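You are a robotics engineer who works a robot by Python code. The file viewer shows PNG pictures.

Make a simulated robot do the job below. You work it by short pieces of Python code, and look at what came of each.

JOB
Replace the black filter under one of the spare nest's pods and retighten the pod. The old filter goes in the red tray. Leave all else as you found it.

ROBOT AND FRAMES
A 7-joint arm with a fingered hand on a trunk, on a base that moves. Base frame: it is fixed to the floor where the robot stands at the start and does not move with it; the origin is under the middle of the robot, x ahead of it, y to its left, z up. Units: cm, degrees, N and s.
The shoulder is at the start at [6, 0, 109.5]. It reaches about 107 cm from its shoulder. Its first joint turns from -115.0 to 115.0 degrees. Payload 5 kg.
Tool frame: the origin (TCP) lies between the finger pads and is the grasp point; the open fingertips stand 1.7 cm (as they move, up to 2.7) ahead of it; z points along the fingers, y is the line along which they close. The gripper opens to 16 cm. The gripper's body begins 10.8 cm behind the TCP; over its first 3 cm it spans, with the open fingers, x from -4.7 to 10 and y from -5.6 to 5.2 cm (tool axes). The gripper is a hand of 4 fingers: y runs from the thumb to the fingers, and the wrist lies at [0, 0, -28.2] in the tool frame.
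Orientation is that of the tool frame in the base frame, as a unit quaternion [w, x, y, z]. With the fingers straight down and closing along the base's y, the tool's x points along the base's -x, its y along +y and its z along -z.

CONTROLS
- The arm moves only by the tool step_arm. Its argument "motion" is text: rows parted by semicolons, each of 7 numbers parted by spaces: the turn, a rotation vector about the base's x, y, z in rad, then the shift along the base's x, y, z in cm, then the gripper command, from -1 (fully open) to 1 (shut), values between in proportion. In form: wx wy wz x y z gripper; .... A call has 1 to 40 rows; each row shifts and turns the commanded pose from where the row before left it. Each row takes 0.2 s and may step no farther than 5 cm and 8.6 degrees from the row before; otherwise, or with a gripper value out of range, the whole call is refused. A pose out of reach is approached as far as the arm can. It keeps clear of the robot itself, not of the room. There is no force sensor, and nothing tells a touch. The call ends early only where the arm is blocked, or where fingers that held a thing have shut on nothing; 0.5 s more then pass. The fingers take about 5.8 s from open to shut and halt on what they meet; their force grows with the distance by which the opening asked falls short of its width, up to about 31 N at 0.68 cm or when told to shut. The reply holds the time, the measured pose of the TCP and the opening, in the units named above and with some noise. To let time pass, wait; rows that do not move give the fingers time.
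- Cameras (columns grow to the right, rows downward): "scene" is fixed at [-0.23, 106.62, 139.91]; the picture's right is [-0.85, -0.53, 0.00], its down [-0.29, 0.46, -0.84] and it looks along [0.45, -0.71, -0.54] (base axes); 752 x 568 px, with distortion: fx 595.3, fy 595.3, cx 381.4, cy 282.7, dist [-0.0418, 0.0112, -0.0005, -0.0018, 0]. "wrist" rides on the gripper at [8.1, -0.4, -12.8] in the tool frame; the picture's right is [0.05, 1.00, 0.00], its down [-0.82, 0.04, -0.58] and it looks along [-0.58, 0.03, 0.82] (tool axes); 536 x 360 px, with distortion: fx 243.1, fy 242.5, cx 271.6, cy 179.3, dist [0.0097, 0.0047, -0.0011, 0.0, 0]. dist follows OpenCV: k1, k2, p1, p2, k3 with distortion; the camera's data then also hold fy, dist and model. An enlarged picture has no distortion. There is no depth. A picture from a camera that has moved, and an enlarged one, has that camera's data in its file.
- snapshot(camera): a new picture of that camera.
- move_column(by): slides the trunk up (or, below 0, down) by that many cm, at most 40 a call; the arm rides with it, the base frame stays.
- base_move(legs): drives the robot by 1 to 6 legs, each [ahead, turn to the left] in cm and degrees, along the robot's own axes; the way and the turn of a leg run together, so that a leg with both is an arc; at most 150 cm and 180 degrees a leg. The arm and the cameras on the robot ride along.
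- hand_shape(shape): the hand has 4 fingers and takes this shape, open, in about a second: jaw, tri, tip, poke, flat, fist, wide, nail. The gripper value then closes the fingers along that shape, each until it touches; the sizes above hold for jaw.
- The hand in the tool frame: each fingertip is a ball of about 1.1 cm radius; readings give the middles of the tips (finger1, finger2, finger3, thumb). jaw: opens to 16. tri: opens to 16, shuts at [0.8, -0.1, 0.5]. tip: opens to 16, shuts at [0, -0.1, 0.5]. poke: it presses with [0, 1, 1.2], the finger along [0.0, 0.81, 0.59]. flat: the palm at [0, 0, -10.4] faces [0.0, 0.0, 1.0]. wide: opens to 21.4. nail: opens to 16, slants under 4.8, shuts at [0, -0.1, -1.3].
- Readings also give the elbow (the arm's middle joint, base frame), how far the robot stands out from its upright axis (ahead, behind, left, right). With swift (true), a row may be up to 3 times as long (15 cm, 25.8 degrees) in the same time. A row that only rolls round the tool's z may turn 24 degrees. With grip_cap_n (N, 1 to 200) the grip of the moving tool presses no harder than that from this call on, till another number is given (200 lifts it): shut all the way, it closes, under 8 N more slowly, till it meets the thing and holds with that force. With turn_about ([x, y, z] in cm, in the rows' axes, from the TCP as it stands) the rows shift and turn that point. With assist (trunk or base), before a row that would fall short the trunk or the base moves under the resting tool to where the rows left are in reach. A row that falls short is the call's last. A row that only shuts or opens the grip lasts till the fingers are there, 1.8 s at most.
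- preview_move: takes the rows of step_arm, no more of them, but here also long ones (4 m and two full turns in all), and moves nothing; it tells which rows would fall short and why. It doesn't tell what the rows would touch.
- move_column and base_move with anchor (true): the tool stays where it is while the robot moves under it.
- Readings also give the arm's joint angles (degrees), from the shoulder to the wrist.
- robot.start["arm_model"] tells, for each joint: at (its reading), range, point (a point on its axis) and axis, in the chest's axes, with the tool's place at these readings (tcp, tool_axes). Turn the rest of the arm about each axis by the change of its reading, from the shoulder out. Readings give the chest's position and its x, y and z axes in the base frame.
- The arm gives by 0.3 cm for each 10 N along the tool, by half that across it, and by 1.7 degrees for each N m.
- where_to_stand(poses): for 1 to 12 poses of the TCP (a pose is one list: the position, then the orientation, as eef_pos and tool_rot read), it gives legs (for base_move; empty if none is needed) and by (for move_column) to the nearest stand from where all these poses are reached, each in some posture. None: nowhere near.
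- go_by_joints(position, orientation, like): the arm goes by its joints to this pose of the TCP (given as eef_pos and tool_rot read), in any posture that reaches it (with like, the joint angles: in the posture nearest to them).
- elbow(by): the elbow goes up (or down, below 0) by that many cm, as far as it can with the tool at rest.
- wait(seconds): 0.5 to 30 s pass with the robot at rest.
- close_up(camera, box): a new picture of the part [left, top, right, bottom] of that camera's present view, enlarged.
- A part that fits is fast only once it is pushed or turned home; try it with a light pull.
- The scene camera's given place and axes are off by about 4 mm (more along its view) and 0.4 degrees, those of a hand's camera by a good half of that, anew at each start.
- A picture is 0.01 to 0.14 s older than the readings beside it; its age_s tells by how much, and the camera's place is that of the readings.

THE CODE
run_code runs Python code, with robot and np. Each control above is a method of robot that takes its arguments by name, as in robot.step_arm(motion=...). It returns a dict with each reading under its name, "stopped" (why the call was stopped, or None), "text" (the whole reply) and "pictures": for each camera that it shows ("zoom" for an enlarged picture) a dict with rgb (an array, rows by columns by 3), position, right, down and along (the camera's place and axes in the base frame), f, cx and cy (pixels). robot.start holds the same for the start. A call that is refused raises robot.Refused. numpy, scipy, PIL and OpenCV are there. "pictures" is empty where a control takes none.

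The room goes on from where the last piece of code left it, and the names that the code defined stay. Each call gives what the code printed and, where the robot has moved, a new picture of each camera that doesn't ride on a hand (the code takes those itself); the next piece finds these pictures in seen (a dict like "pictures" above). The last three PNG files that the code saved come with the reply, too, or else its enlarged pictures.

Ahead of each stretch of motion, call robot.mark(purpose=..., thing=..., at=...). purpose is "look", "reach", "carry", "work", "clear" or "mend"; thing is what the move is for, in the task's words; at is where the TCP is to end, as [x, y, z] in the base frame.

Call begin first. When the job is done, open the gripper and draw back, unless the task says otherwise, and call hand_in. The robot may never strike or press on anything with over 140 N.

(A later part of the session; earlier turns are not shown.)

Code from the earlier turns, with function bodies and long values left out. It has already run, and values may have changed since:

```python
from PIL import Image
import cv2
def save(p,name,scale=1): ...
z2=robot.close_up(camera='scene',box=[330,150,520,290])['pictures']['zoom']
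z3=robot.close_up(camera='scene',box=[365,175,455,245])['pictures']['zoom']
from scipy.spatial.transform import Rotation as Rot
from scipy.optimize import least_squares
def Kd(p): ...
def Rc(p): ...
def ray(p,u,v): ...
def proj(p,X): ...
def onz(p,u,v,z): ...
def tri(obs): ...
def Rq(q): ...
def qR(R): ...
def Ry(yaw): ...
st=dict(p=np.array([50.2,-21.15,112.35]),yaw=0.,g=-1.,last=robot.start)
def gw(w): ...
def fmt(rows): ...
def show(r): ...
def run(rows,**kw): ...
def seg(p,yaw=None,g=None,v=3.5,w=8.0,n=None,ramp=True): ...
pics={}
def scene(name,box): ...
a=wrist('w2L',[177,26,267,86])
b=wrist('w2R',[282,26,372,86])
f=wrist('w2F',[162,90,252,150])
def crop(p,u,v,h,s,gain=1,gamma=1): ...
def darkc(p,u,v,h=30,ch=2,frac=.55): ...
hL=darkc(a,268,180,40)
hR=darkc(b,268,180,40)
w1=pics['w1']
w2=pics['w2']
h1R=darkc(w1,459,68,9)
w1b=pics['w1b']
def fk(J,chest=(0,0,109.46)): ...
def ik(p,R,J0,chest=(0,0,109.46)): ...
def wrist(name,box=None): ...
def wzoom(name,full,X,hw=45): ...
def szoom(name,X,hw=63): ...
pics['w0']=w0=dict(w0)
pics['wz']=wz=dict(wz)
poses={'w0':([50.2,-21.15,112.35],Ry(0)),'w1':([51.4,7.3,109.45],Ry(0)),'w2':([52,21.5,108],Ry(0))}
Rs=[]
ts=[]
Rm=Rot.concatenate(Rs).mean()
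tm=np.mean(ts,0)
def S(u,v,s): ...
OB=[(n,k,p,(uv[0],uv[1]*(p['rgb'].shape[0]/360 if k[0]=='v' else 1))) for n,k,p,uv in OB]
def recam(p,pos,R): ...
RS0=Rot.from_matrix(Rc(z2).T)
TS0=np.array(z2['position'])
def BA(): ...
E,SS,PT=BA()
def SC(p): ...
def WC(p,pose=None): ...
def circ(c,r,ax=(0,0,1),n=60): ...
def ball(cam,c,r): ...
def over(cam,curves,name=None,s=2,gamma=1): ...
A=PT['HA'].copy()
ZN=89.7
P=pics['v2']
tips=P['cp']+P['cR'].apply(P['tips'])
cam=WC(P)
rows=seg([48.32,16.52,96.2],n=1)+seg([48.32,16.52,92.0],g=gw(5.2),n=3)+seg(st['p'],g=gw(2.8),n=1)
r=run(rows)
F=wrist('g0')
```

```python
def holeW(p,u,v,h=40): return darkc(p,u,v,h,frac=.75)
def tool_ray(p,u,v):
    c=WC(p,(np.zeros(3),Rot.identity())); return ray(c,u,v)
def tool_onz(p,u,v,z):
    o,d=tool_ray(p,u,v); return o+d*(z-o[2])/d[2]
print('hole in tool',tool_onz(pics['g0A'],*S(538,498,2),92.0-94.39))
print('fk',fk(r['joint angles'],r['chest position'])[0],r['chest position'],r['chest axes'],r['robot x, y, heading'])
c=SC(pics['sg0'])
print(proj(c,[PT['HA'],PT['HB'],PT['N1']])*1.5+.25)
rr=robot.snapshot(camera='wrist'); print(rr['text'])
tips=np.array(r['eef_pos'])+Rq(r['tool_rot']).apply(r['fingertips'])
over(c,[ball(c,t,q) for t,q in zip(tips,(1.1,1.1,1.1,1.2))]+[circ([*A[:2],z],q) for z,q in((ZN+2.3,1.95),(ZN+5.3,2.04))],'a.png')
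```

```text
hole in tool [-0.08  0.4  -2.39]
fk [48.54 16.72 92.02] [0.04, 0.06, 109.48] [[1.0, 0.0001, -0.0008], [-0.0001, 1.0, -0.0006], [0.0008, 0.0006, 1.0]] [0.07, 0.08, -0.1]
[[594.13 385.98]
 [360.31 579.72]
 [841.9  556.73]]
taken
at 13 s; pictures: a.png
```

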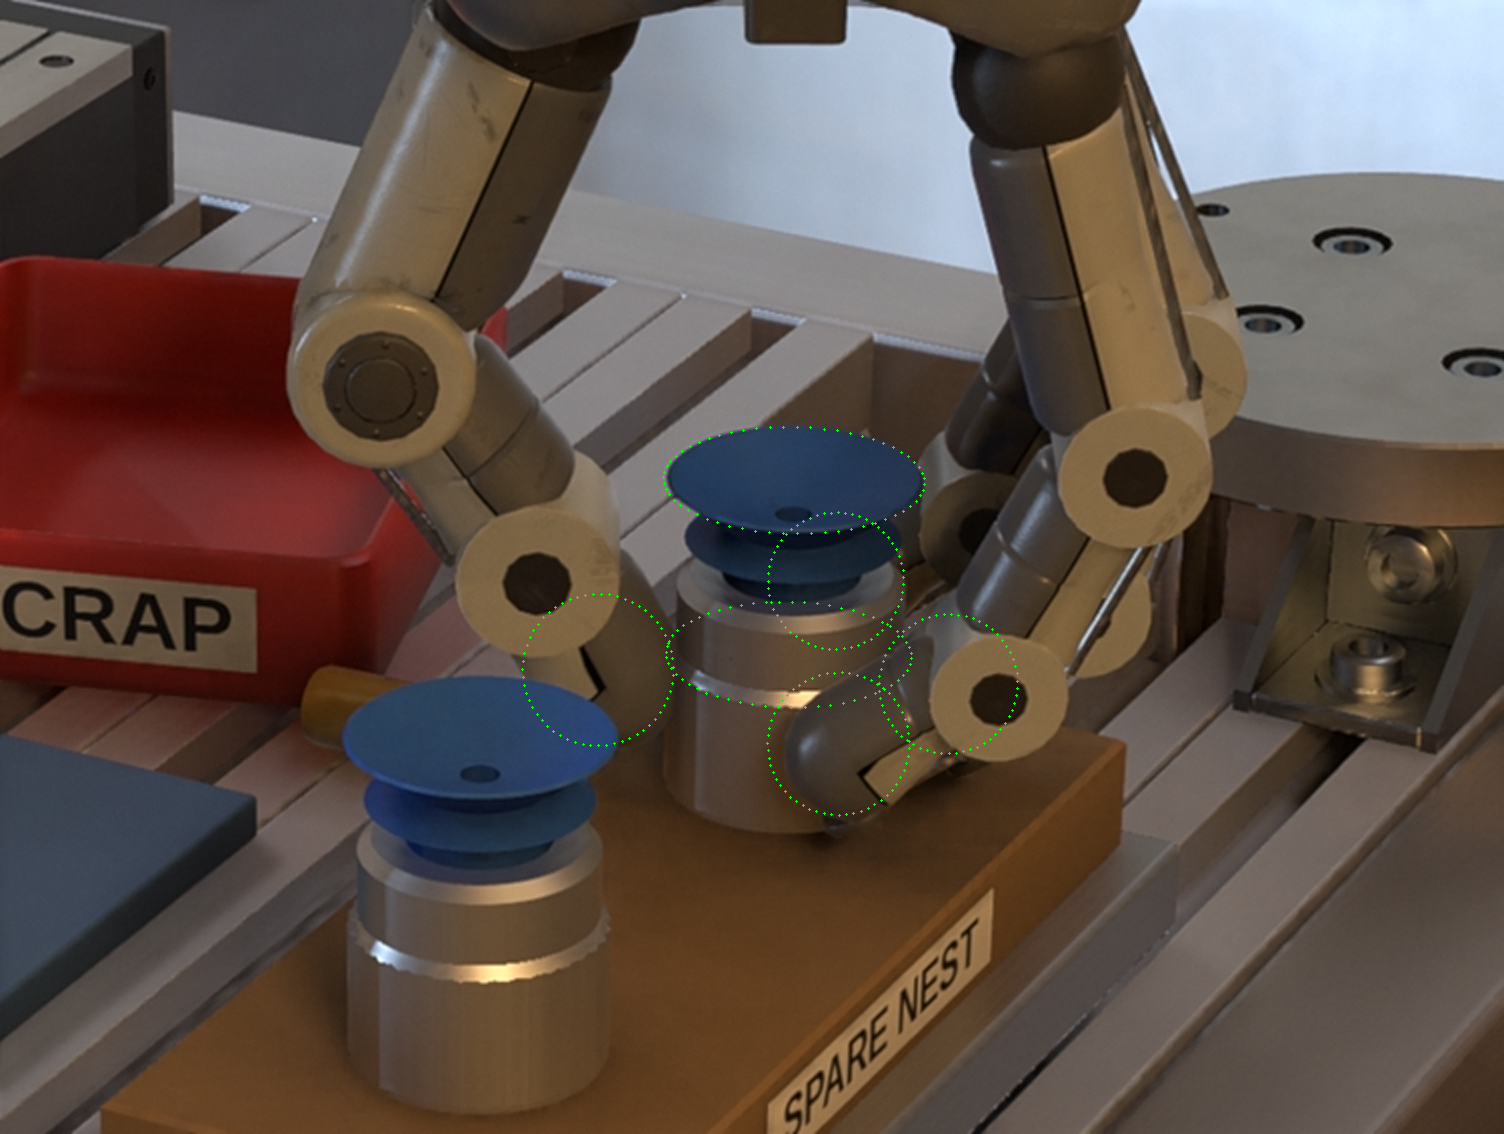

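```python
st['c']=np.zeros(2)
def turn(yaw,z,c=None,g=None,w=8.0,ax=None):
    ax=A[:2] if ax is None else np.array(ax)
    c0=st['c'];c=c0 if c is None else np.array(c,float);y0=st['yaw'];z0=st['p'][2];g0=st['g'];g=g0 if g is None else g
    n=int(np.ceil(abs(yaw-y0)/w));rows=[]
    for i in range(1,n+1):
        s=i/n;y=y0+(yaw-y0)*s;cc=c0+(c-c0)*s
        rows+=seg(np.r_[ax,z0+(z-z0)*s]-Ry(y).apply([*cc,0]),y,g0+(g-g0)*s,n=1)
    st['c']=c;return rows
def look_pod(tag):
    r=st['last'];F=wrist(tag);Z=wrist(tag+'A',[214,110,334,190]);H=wrist(tag+'H',[214,140,334,220]);Sx=szoom('s'+tag,[*A[:2],93])
    print('cmd',st['p'],st['yaw'],'dev in tool',Ry(st['yaw']).inv().apply(np.array(r['eef_pos'])-st['p']),'fkdev',Ry(st['yaw']).inv().apply(fk(r['joint angles'],r['chest position'])[0]-st['p']),'chest',r['chest position'])
    c=SC(Sx);over(c,[circ([*A[:2],ZN+5.3],2.04)],'a.png',2)
    Image.fromarray(np.vstack([np.hstack([F['rgb'][:357],Z['rgb'][:357]]),np.hstack([pics['g0A']['rgb'][:357],H['rgb'][:357]])])).resize((1608,1071),Image.LANCZOS).save('b.png')
robot.mark(purpose='work',thing='pod (unscrew)',at=[48.32,16.52,92.3])
r=run(turn(-208,92.02,c=[0,0.1])+turn(-150,92.08,c=[0,0.45]))
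look_pod('g1')
```

```text
t 15.6 stop None pos [48.0, 16.76, 92.02] yaw/tilt [-150.2     0.22   -0.06] w 2.94 
  J [-20.2, 16.6, 1.7, 118.5, -14.6, 52.7, 68.7] elbow [19.72, 5.26, 145.16] 
  tips [[2.98, 2.23, 0.48], [-0.01, 3.12, 0.69], [-2.93, 2.08, 0.5], [-0.01, -2.61, 0.3]]
cmd [48.09 16.91 92.08] -150.0 dev in tool [-0.15  0.08  0.06] fkdev [-0.19  0.12 -0.1 ] chest [-0.04, -0.03, 109.45]
at 16 s; pictures: scene, a.png, b.png
```

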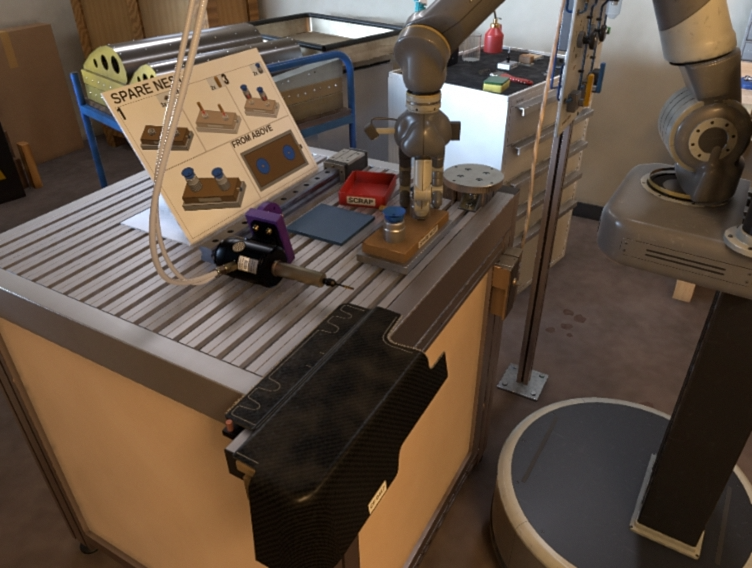

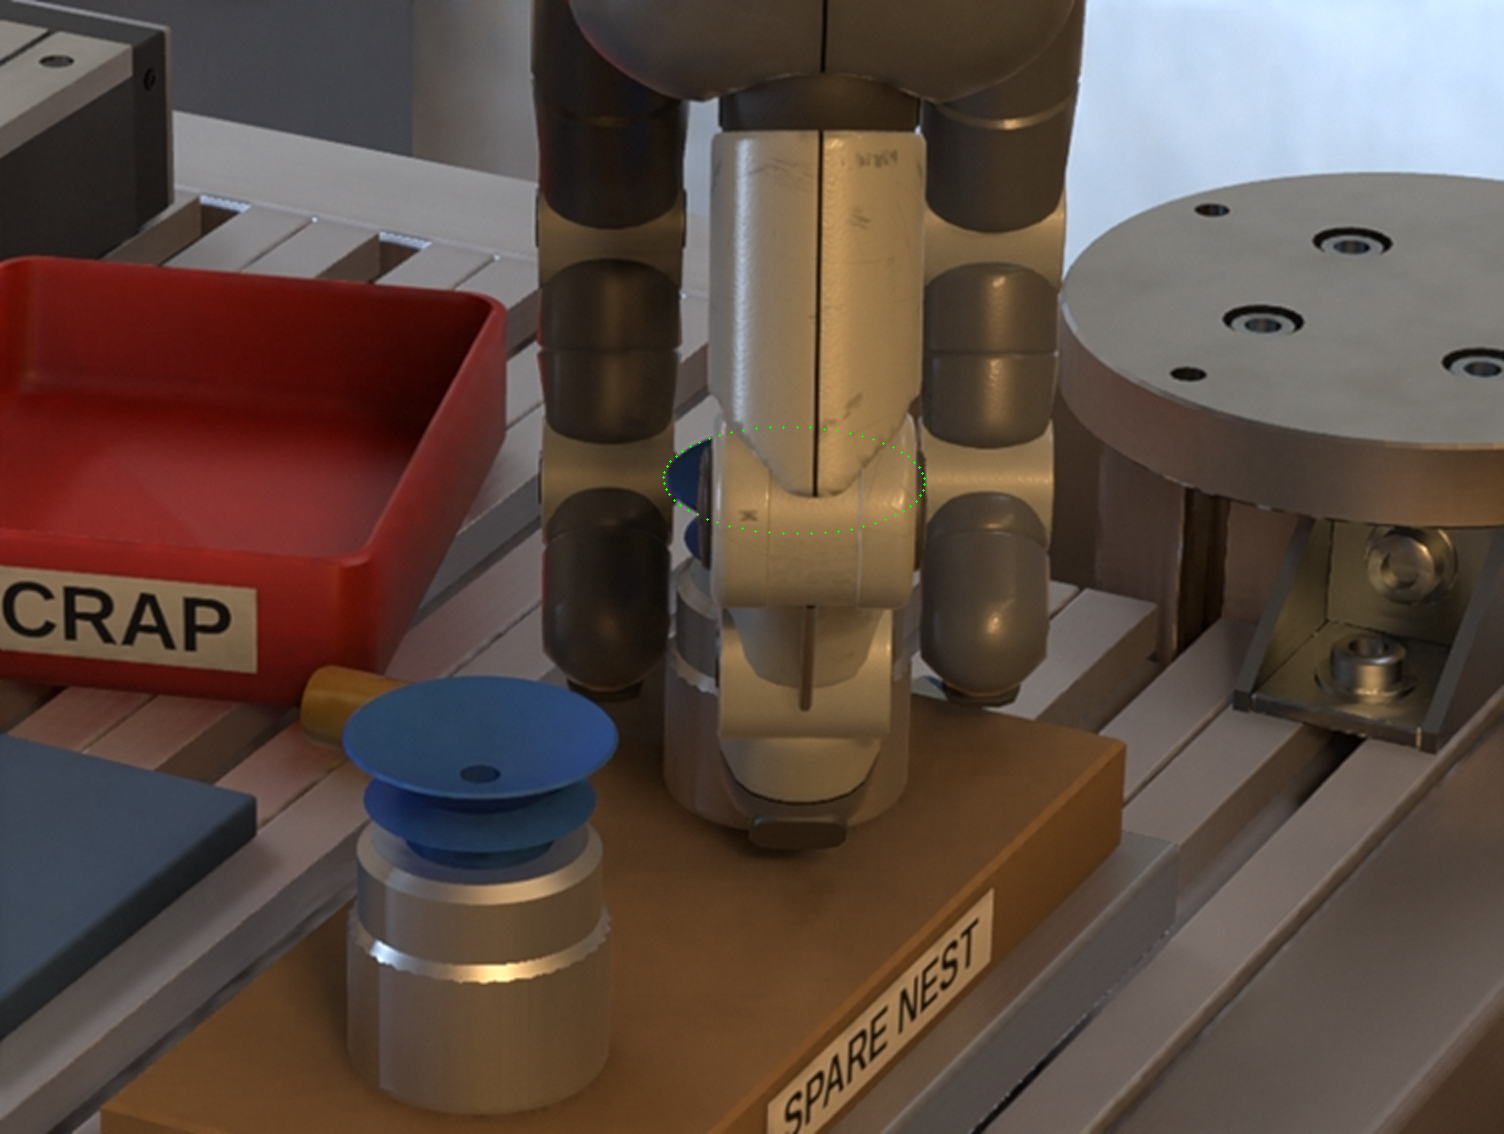

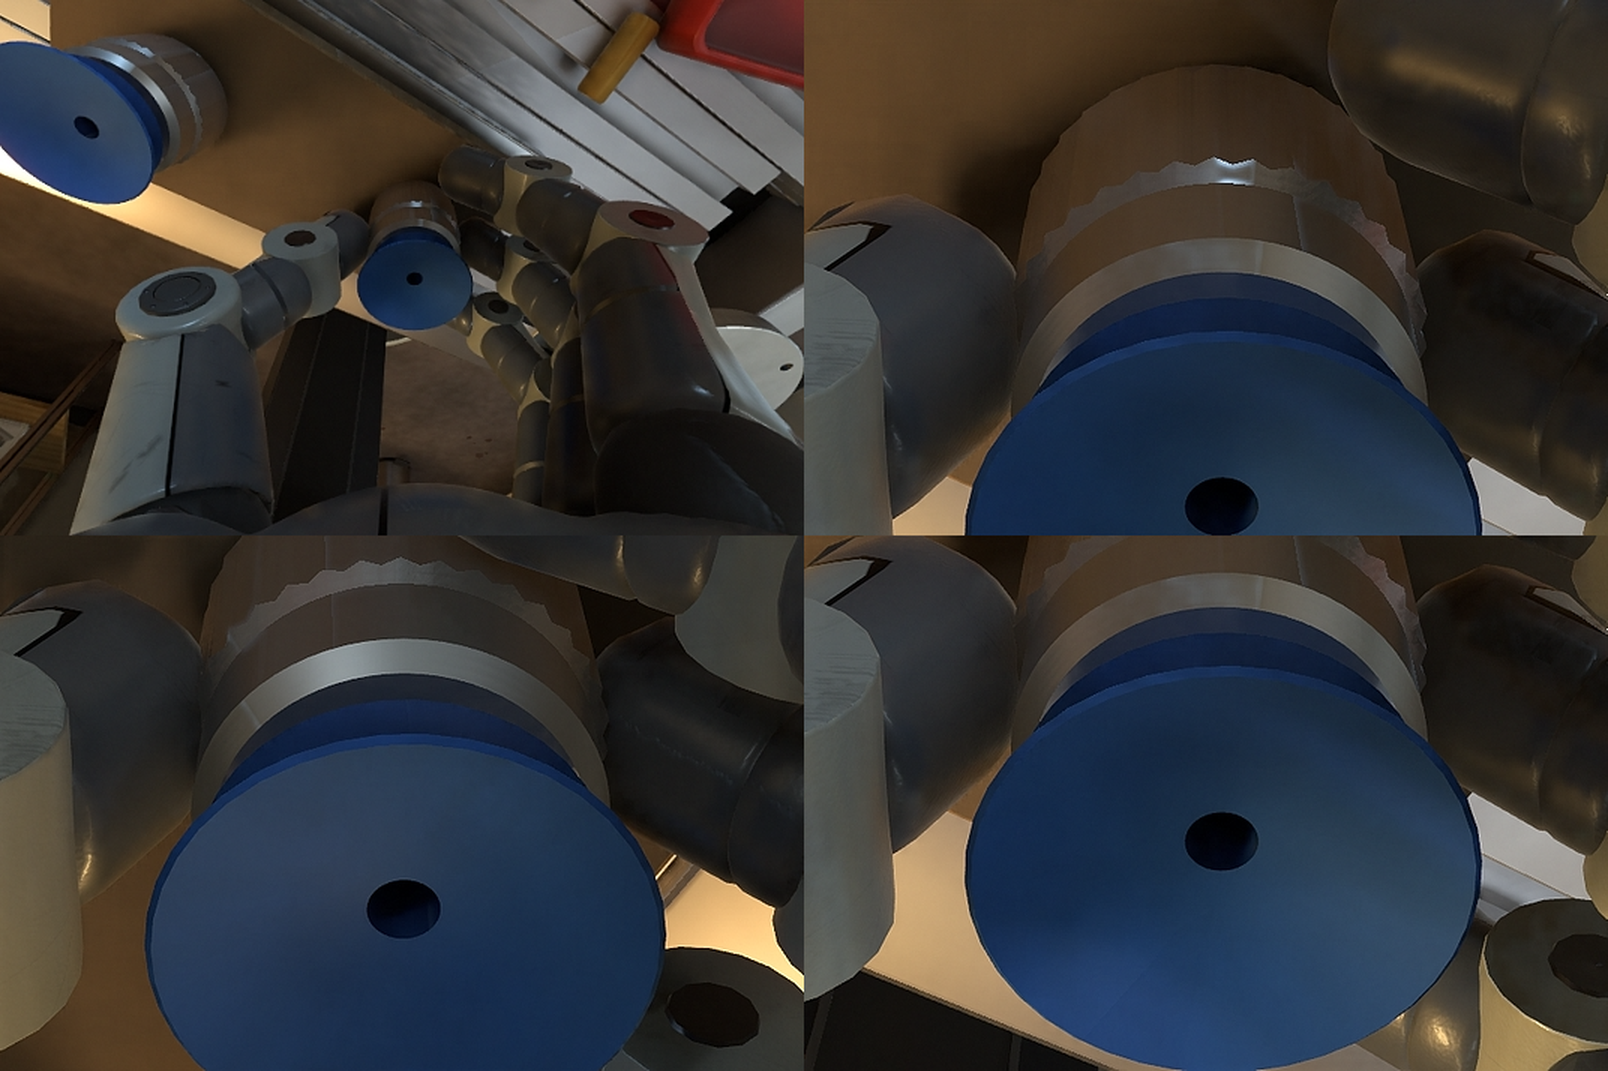

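```python
def cr(p,box,s,gamma=.7):
    im=(255*(np.asarray(p['rgb'])[box[1]:box[3],box[0]:box[2]]/255.)**gamma).astype(np.uint8)
    return cv2.resize(im,None,fx=s,fy=s,interpolation=cv2.INTER_CUBIC)
bx=(320,205,380,425)
i0=cr(pics['sg0'],bx,5);i1=cr(pics['sg1'],bx,5)
Image.fromarray(np.hstack([i0,i1,np.clip(128+3*(i1.astype(int)-i0),0,255).astype(np.uint8)])).save('a.png')
Image.fromarray(np.vstack([cr(pics['g0A'],(110,0,430,140),4),cr(pics['g1A'],(120,87,440,227),4)])).save('b.png')
print(pics['g0A']['cx'],pics['g0A']['cy'],pics['g0A']['f'],pics['g1A']['cx'],pics['g1A']['cy'],pics['g1A']['f'])
```

```text
248.3 206.6 1083.4 257.2 309.2 1084.4
at 16 s; pictures: a.png, b.png
```

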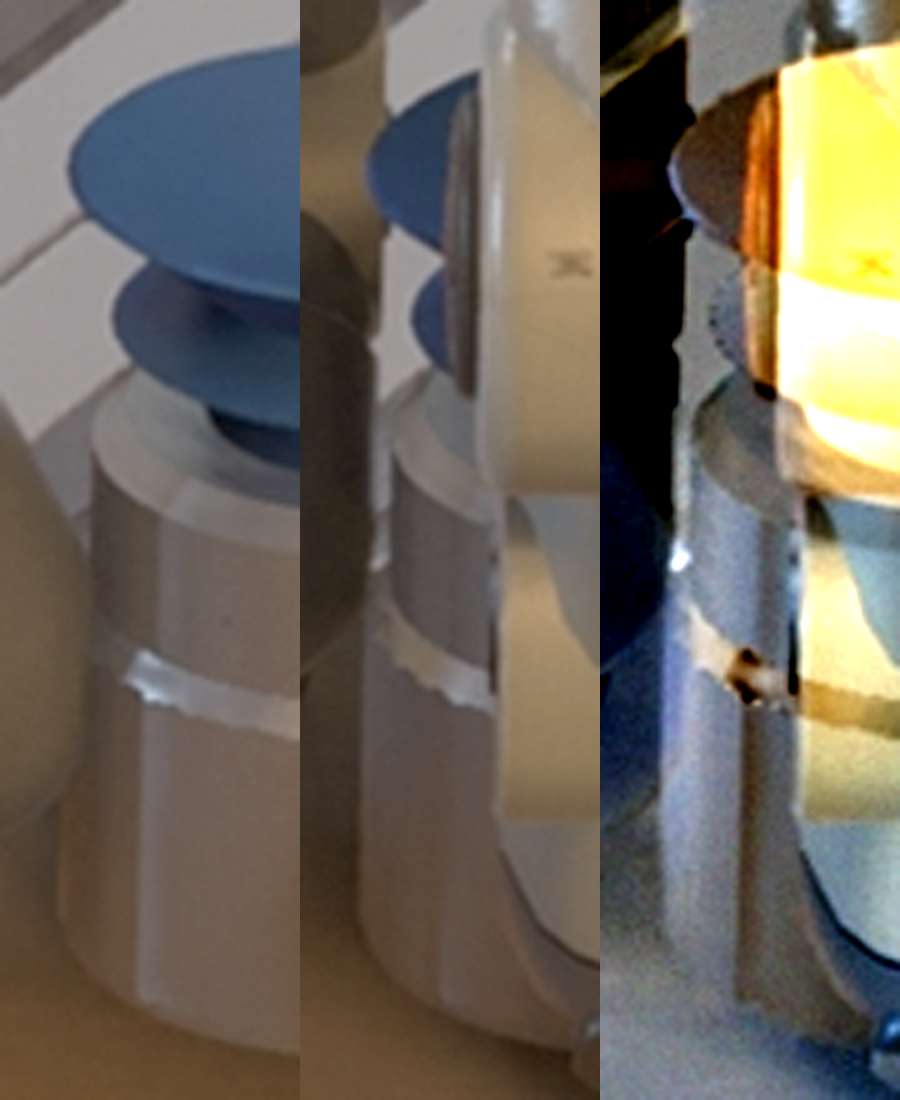

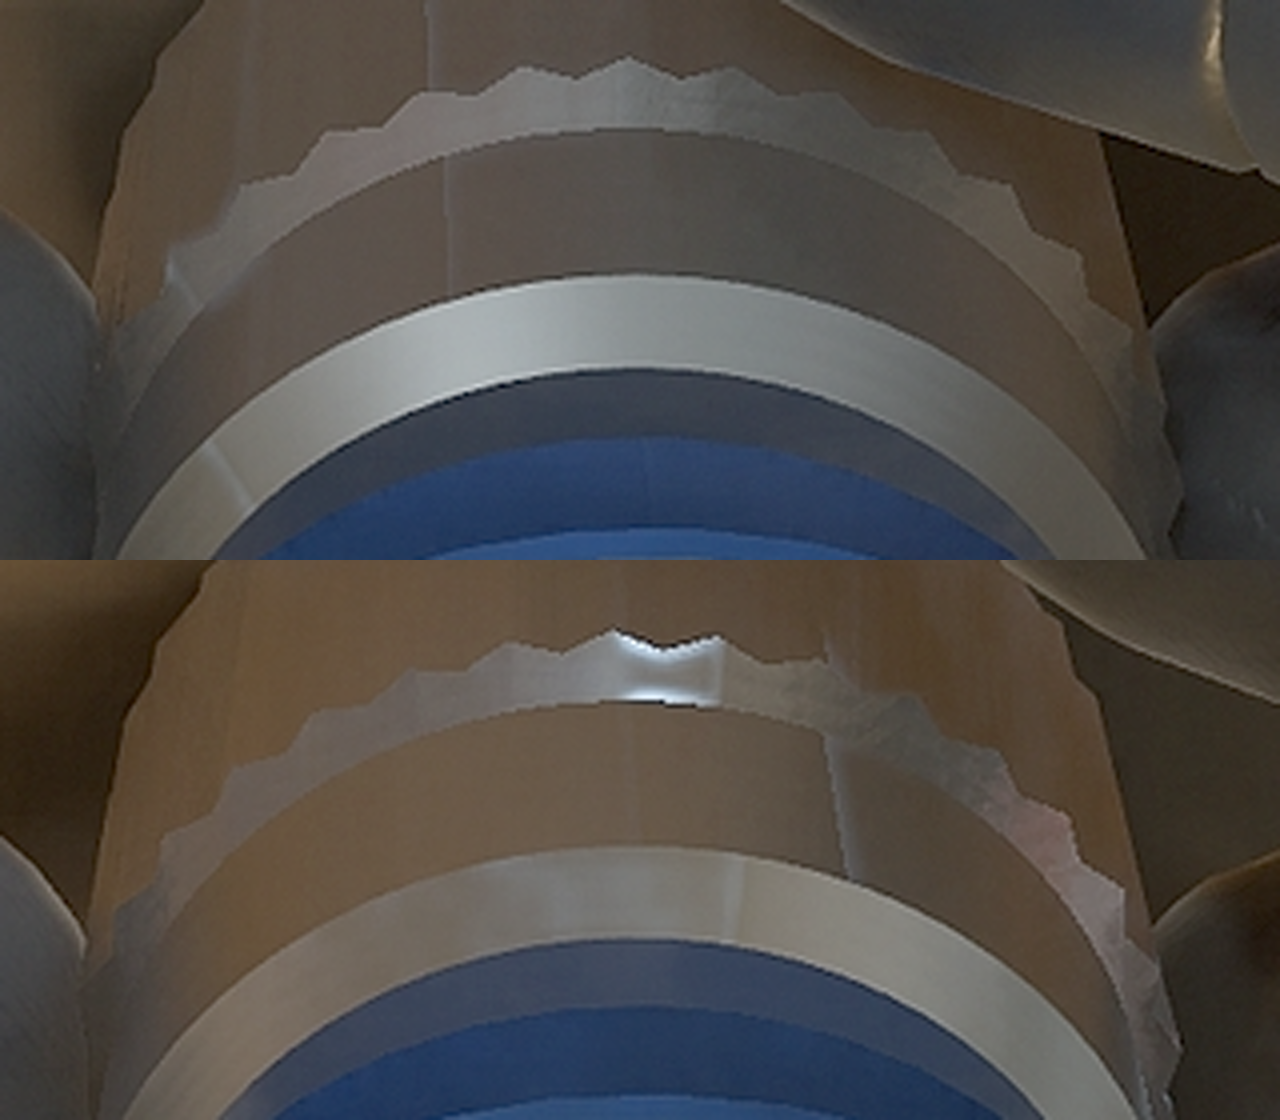

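```python
from scipy import ndimage as ndi
def wavg(name,box,n=6):
    ims=[wrist(name,box)['rgb'].astype(float) for i in range(n)]; pics[name]['rgb']=np.mean(ims,0); return pics[name]
def unwrap(p,pose=None,guess=None):
    c=WC(p,pose); u,v=proj(c,PT['HA'])[0] if guess is None else guess
    im=np.asarray(p['rgb']).astype(float)
    q=dict(p); q['rgb']=np.repeat(im[:,:,1:2],3,2)
    h=darkc(q,u,v,40,frac=.7); C=onz(c,*h,94.39)
    rr=np.linspace(.5,1.85,40)[:,None];th=np.radians(np.arange(360))[None,:]
    X=np.stack([C[0]+rr*np.cos(th),C[1]+rr*np.sin(th),94.39+(rr-.3)/1.7*.6+0*th],-1)
    uv=proj(c,X.reshape(-1,3)).reshape(40,360,2).astype(np.float32)
    L=np.log(cv2.remap(ndi.gaussian_filter(im.sum(2),1).astype(np.float32),uv[...,0],uv[...,1],cv2.INTER_LINEAR,borderMode=cv2.BORDER_REPLICATE)+5)
    return ndi.gaussian_filter(L,(1,1.5),mode=('nearest','wrap'))-ndi.gaussian_filter(L,(4,6),mode=('nearest','wrap')),C
def rotcorr(U,V):
    U=U-U.mean(1,keepdims=True);V=V-V.mean(1,keepdims=True);U=U-U.mean(0);V=V-V.mean(0)
    cc=np.fft.irfft(np.conj(np.fft.rfft(U,axis=1))*np.fft.rfft(V,axis=1),360,axis=1).sum(0)/np.sqrt((U**2).sum()*(V**2).sum())
    k=int(cc.argmax()); m=cc.copy(); m[(np.arange(-12,13)+k)%360]=-1
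    return k,round(cc[k],2),int(m.argmax()),round(m.max(),2)
g1=wavg('g1C',[222,157,330,229])
Us={k:unwrap(pics[k]) for k in ('v0A','v1A','v2A','g0A','g1H','g1C')}
for k in Us: print(k,Us[k][1],rotcorr(Us['v2A'][0],Us[k][0]),rotcorr(Us['v1A'][0],Us[k][0]))
Image.fromarray(np.clip(128+np.vstack([Us[k][0] for k in Us])*6000,0,255).astype(np.uint8)).resize((1440,960)).save('a.png')
```

```text
v0A [48.32 16.46 94.39] (1, np.float32(0.17), 212, np.float32(0.1)) (1, np.float32(0.16), 64, np.float32(0.08))
v1A [48.3  16.51 94.39] (348, np.float32(0.2), 291, np.float32(0.1)) (0, np.float32(1.0), 345, np.float32(0.19))
v2A [48.37 16.53 94.39] (0, np.float32(1.0), 279, np.float32(0.07)) (12, np.float32(0.2), 69, np.float32(0.1))
g0A [48.   16.44 94.39] (359, np.float32(0.23), 88, np.float32(0.1)) (215, np.float32(0.14), 139, np.float32(0.11))
g1H [48.35 16.6  94.39] (174, np.float32(0.13), 1, np.float32(0.11)) (261, np.float32(0.13), 274, np.float32(0.09))
g1C [48.35 16.6  94.39] (2, np.float32(0.12), 174, np.float32(0.11)) (23, np.float32(0.13), 261, np.float32(0.13))
at 16 s; pictures: a.png
```

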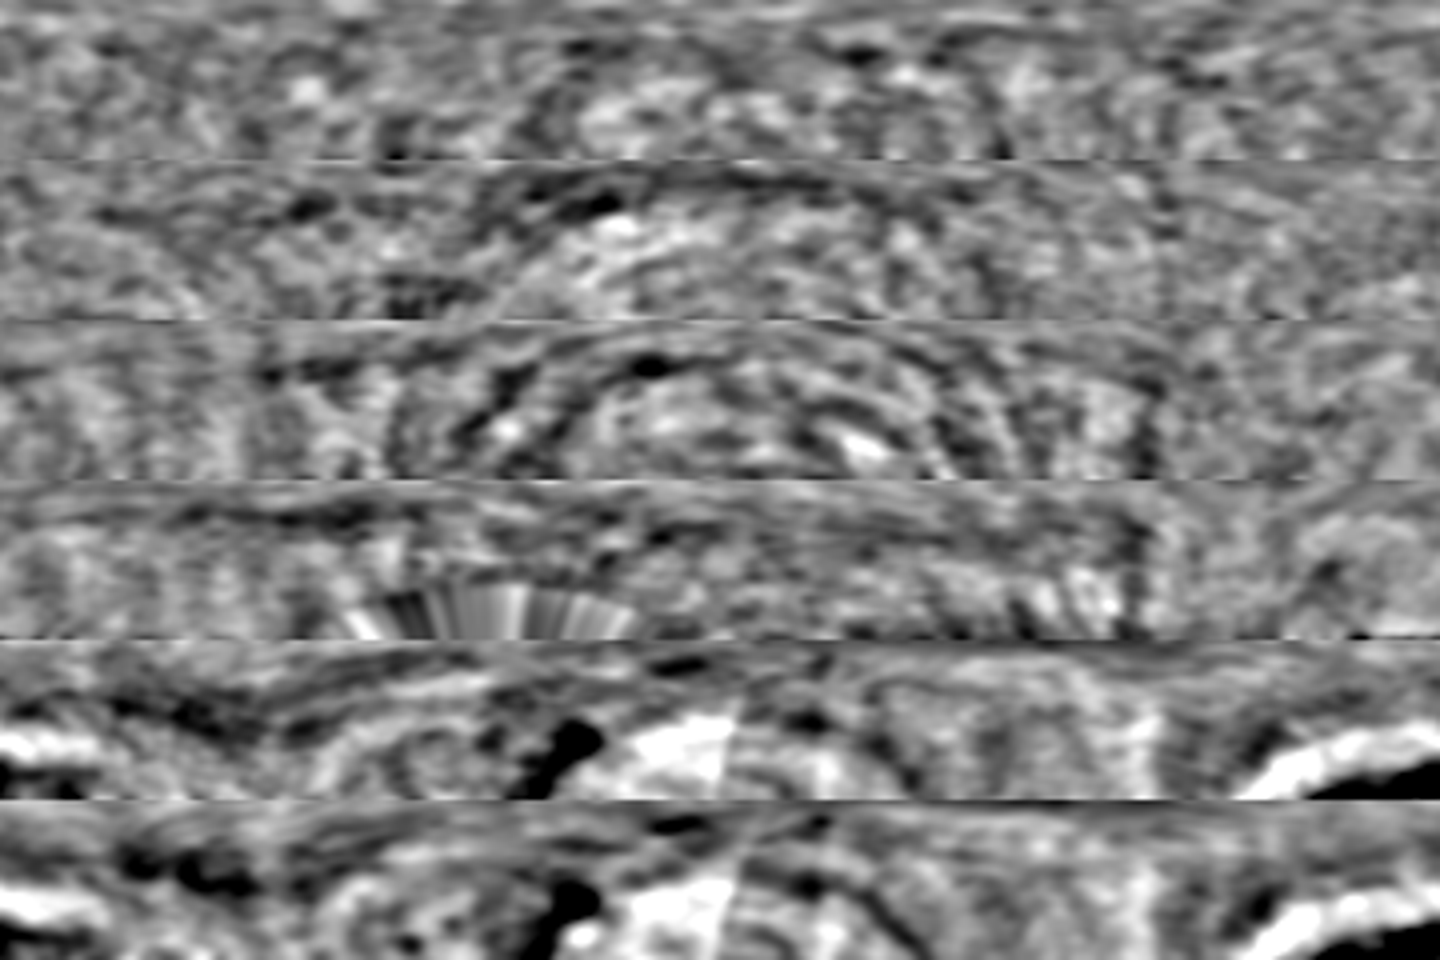

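```python
r=run(seg(st['p'],g=1,n=1))
look_pod('g2')
```

```text
t 16.4 stop None pos [47.93, 16.97, 92.14] yaw/tilt [-149.87   -0.09   -0.33] w 2.6 
  J [-20.6, 16.5, 1.7, 118.9, -14.8, 52.1, 69.2] elbow [19.94, 5.21, 145.54] 
  tips [[2.96, 1.02, 0.1], [0.0, 3.27, 0.69], [-3.08, 0.95, 0.11], [0.03, -2.18, 0.31]]
cmd [48.09 16.91 92.08] -150.0 dev in tool [-0.11 -0.14 -0.06] fkdev [-0.26 -0.12  0.04] chest [-0.07, -0.0, 109.44]
at 16 s; pictures: scene, a.png, b.png
```

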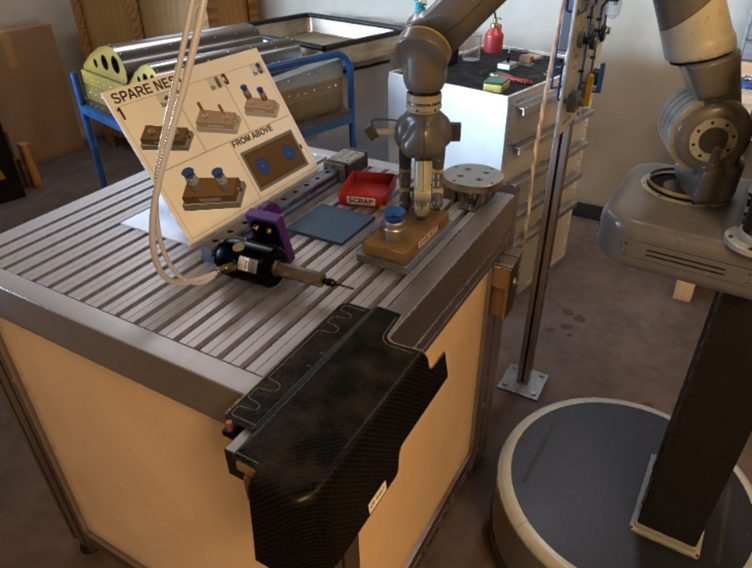

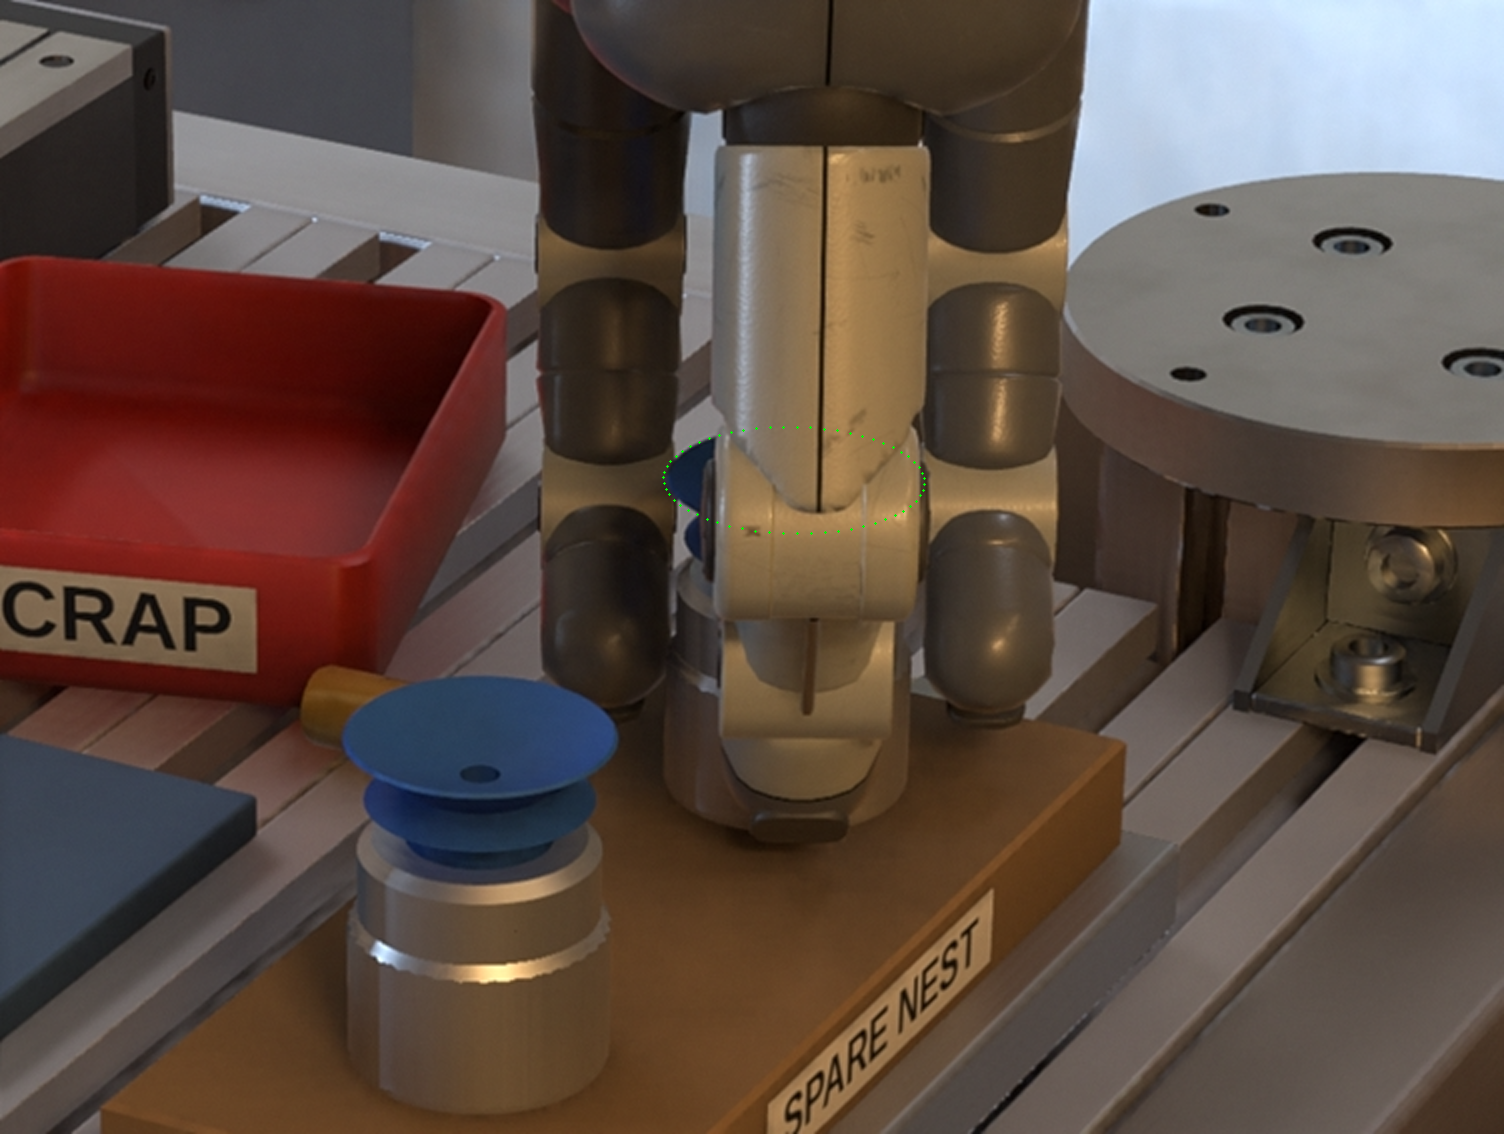

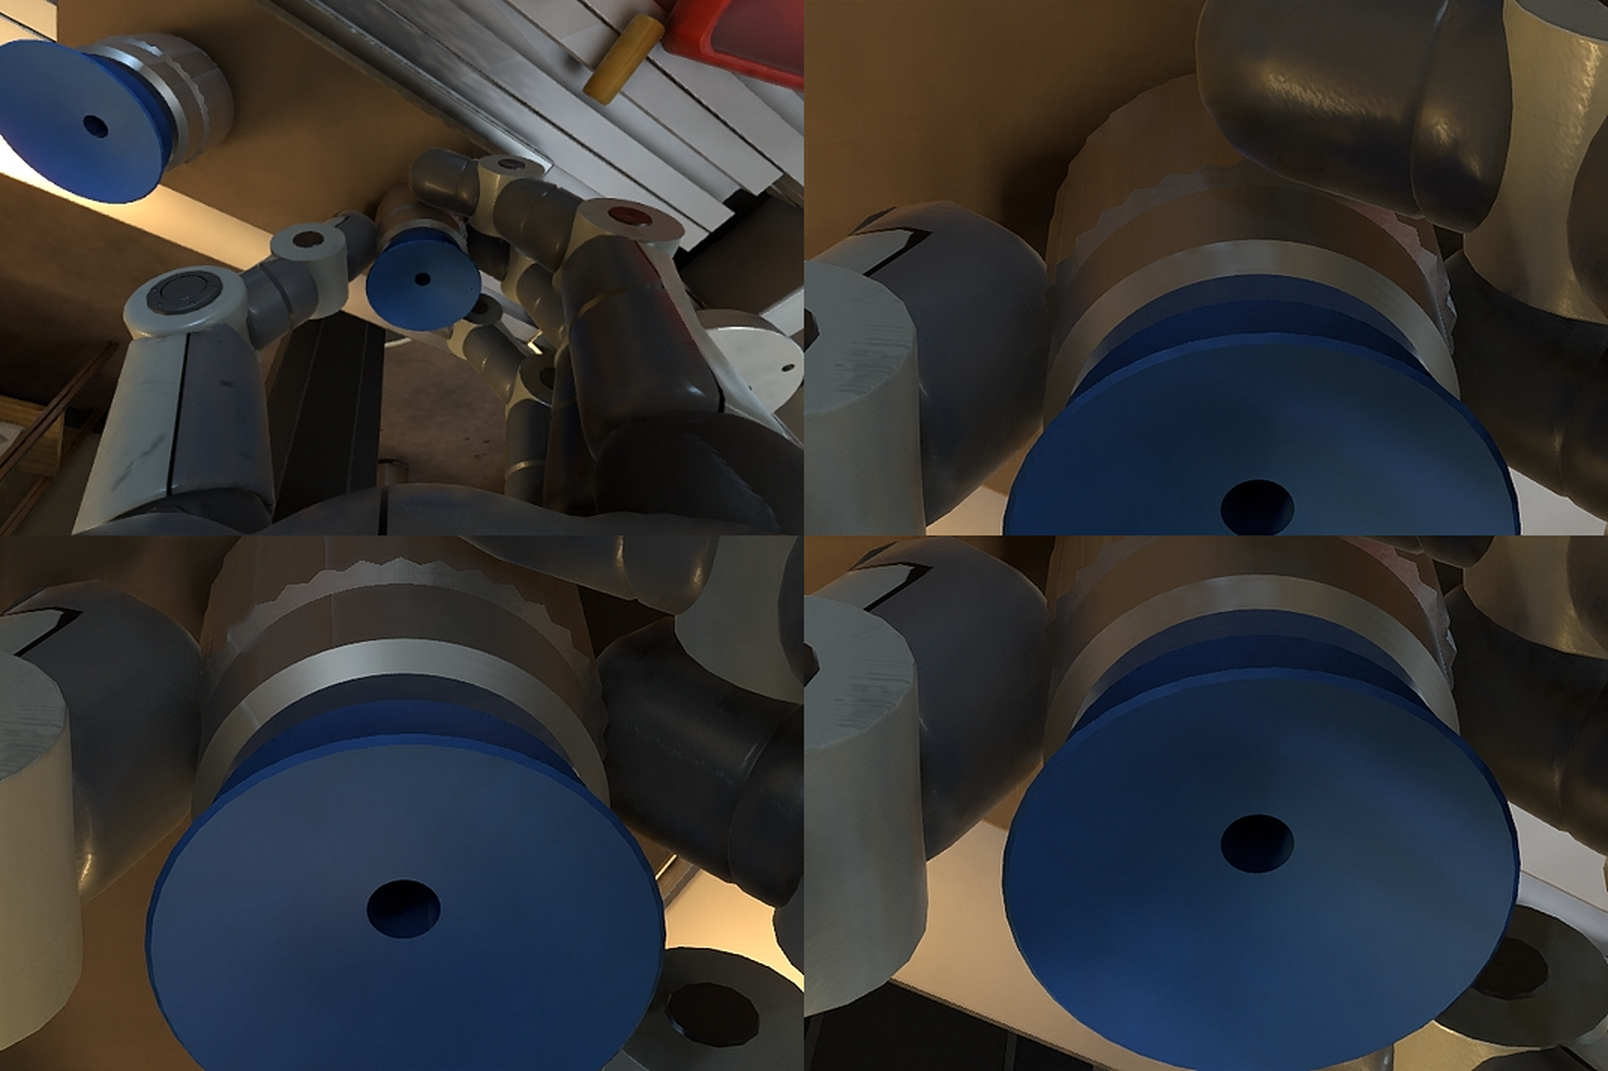

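```python
r=run(turn(-134,92.09,c=[0.05,0.68])+turn(-55,92.14))
look_pod('g3')
Image.fromarray(np.vstack([cr(pics['g2A'],(140,87,460,227),4),cr(pics['g3A'],(140,87,460,227),4)])).save('c.png')
```

```text
t 19.2 stop None pos [47.8, 15.92, 92.16] yaw/tilt [-54.67  -0.05   0.1 ] w 2.11 
  J [-5.7, 16.3, 17.0, 119.8, -20.4, 51.9, -22.1] elbow [20.47, 2.5, 145.11] 
  tips [[3.01, 0.7, 0.26], [-0.01, 3.35, 0.81], [-3.01, 0.7, 0.14], [0.06, -2.14, 0.31]]
cmd [47.79 16.08 92.14] -55.0 dev in tool [-0.14 -0.09 -0.02] fkdev [-0.12 -0.11 -0.07] chest [-0.04, -0.05, 109.44]
at 19 s; pictures: scene, a.png, b.png, c.png
```

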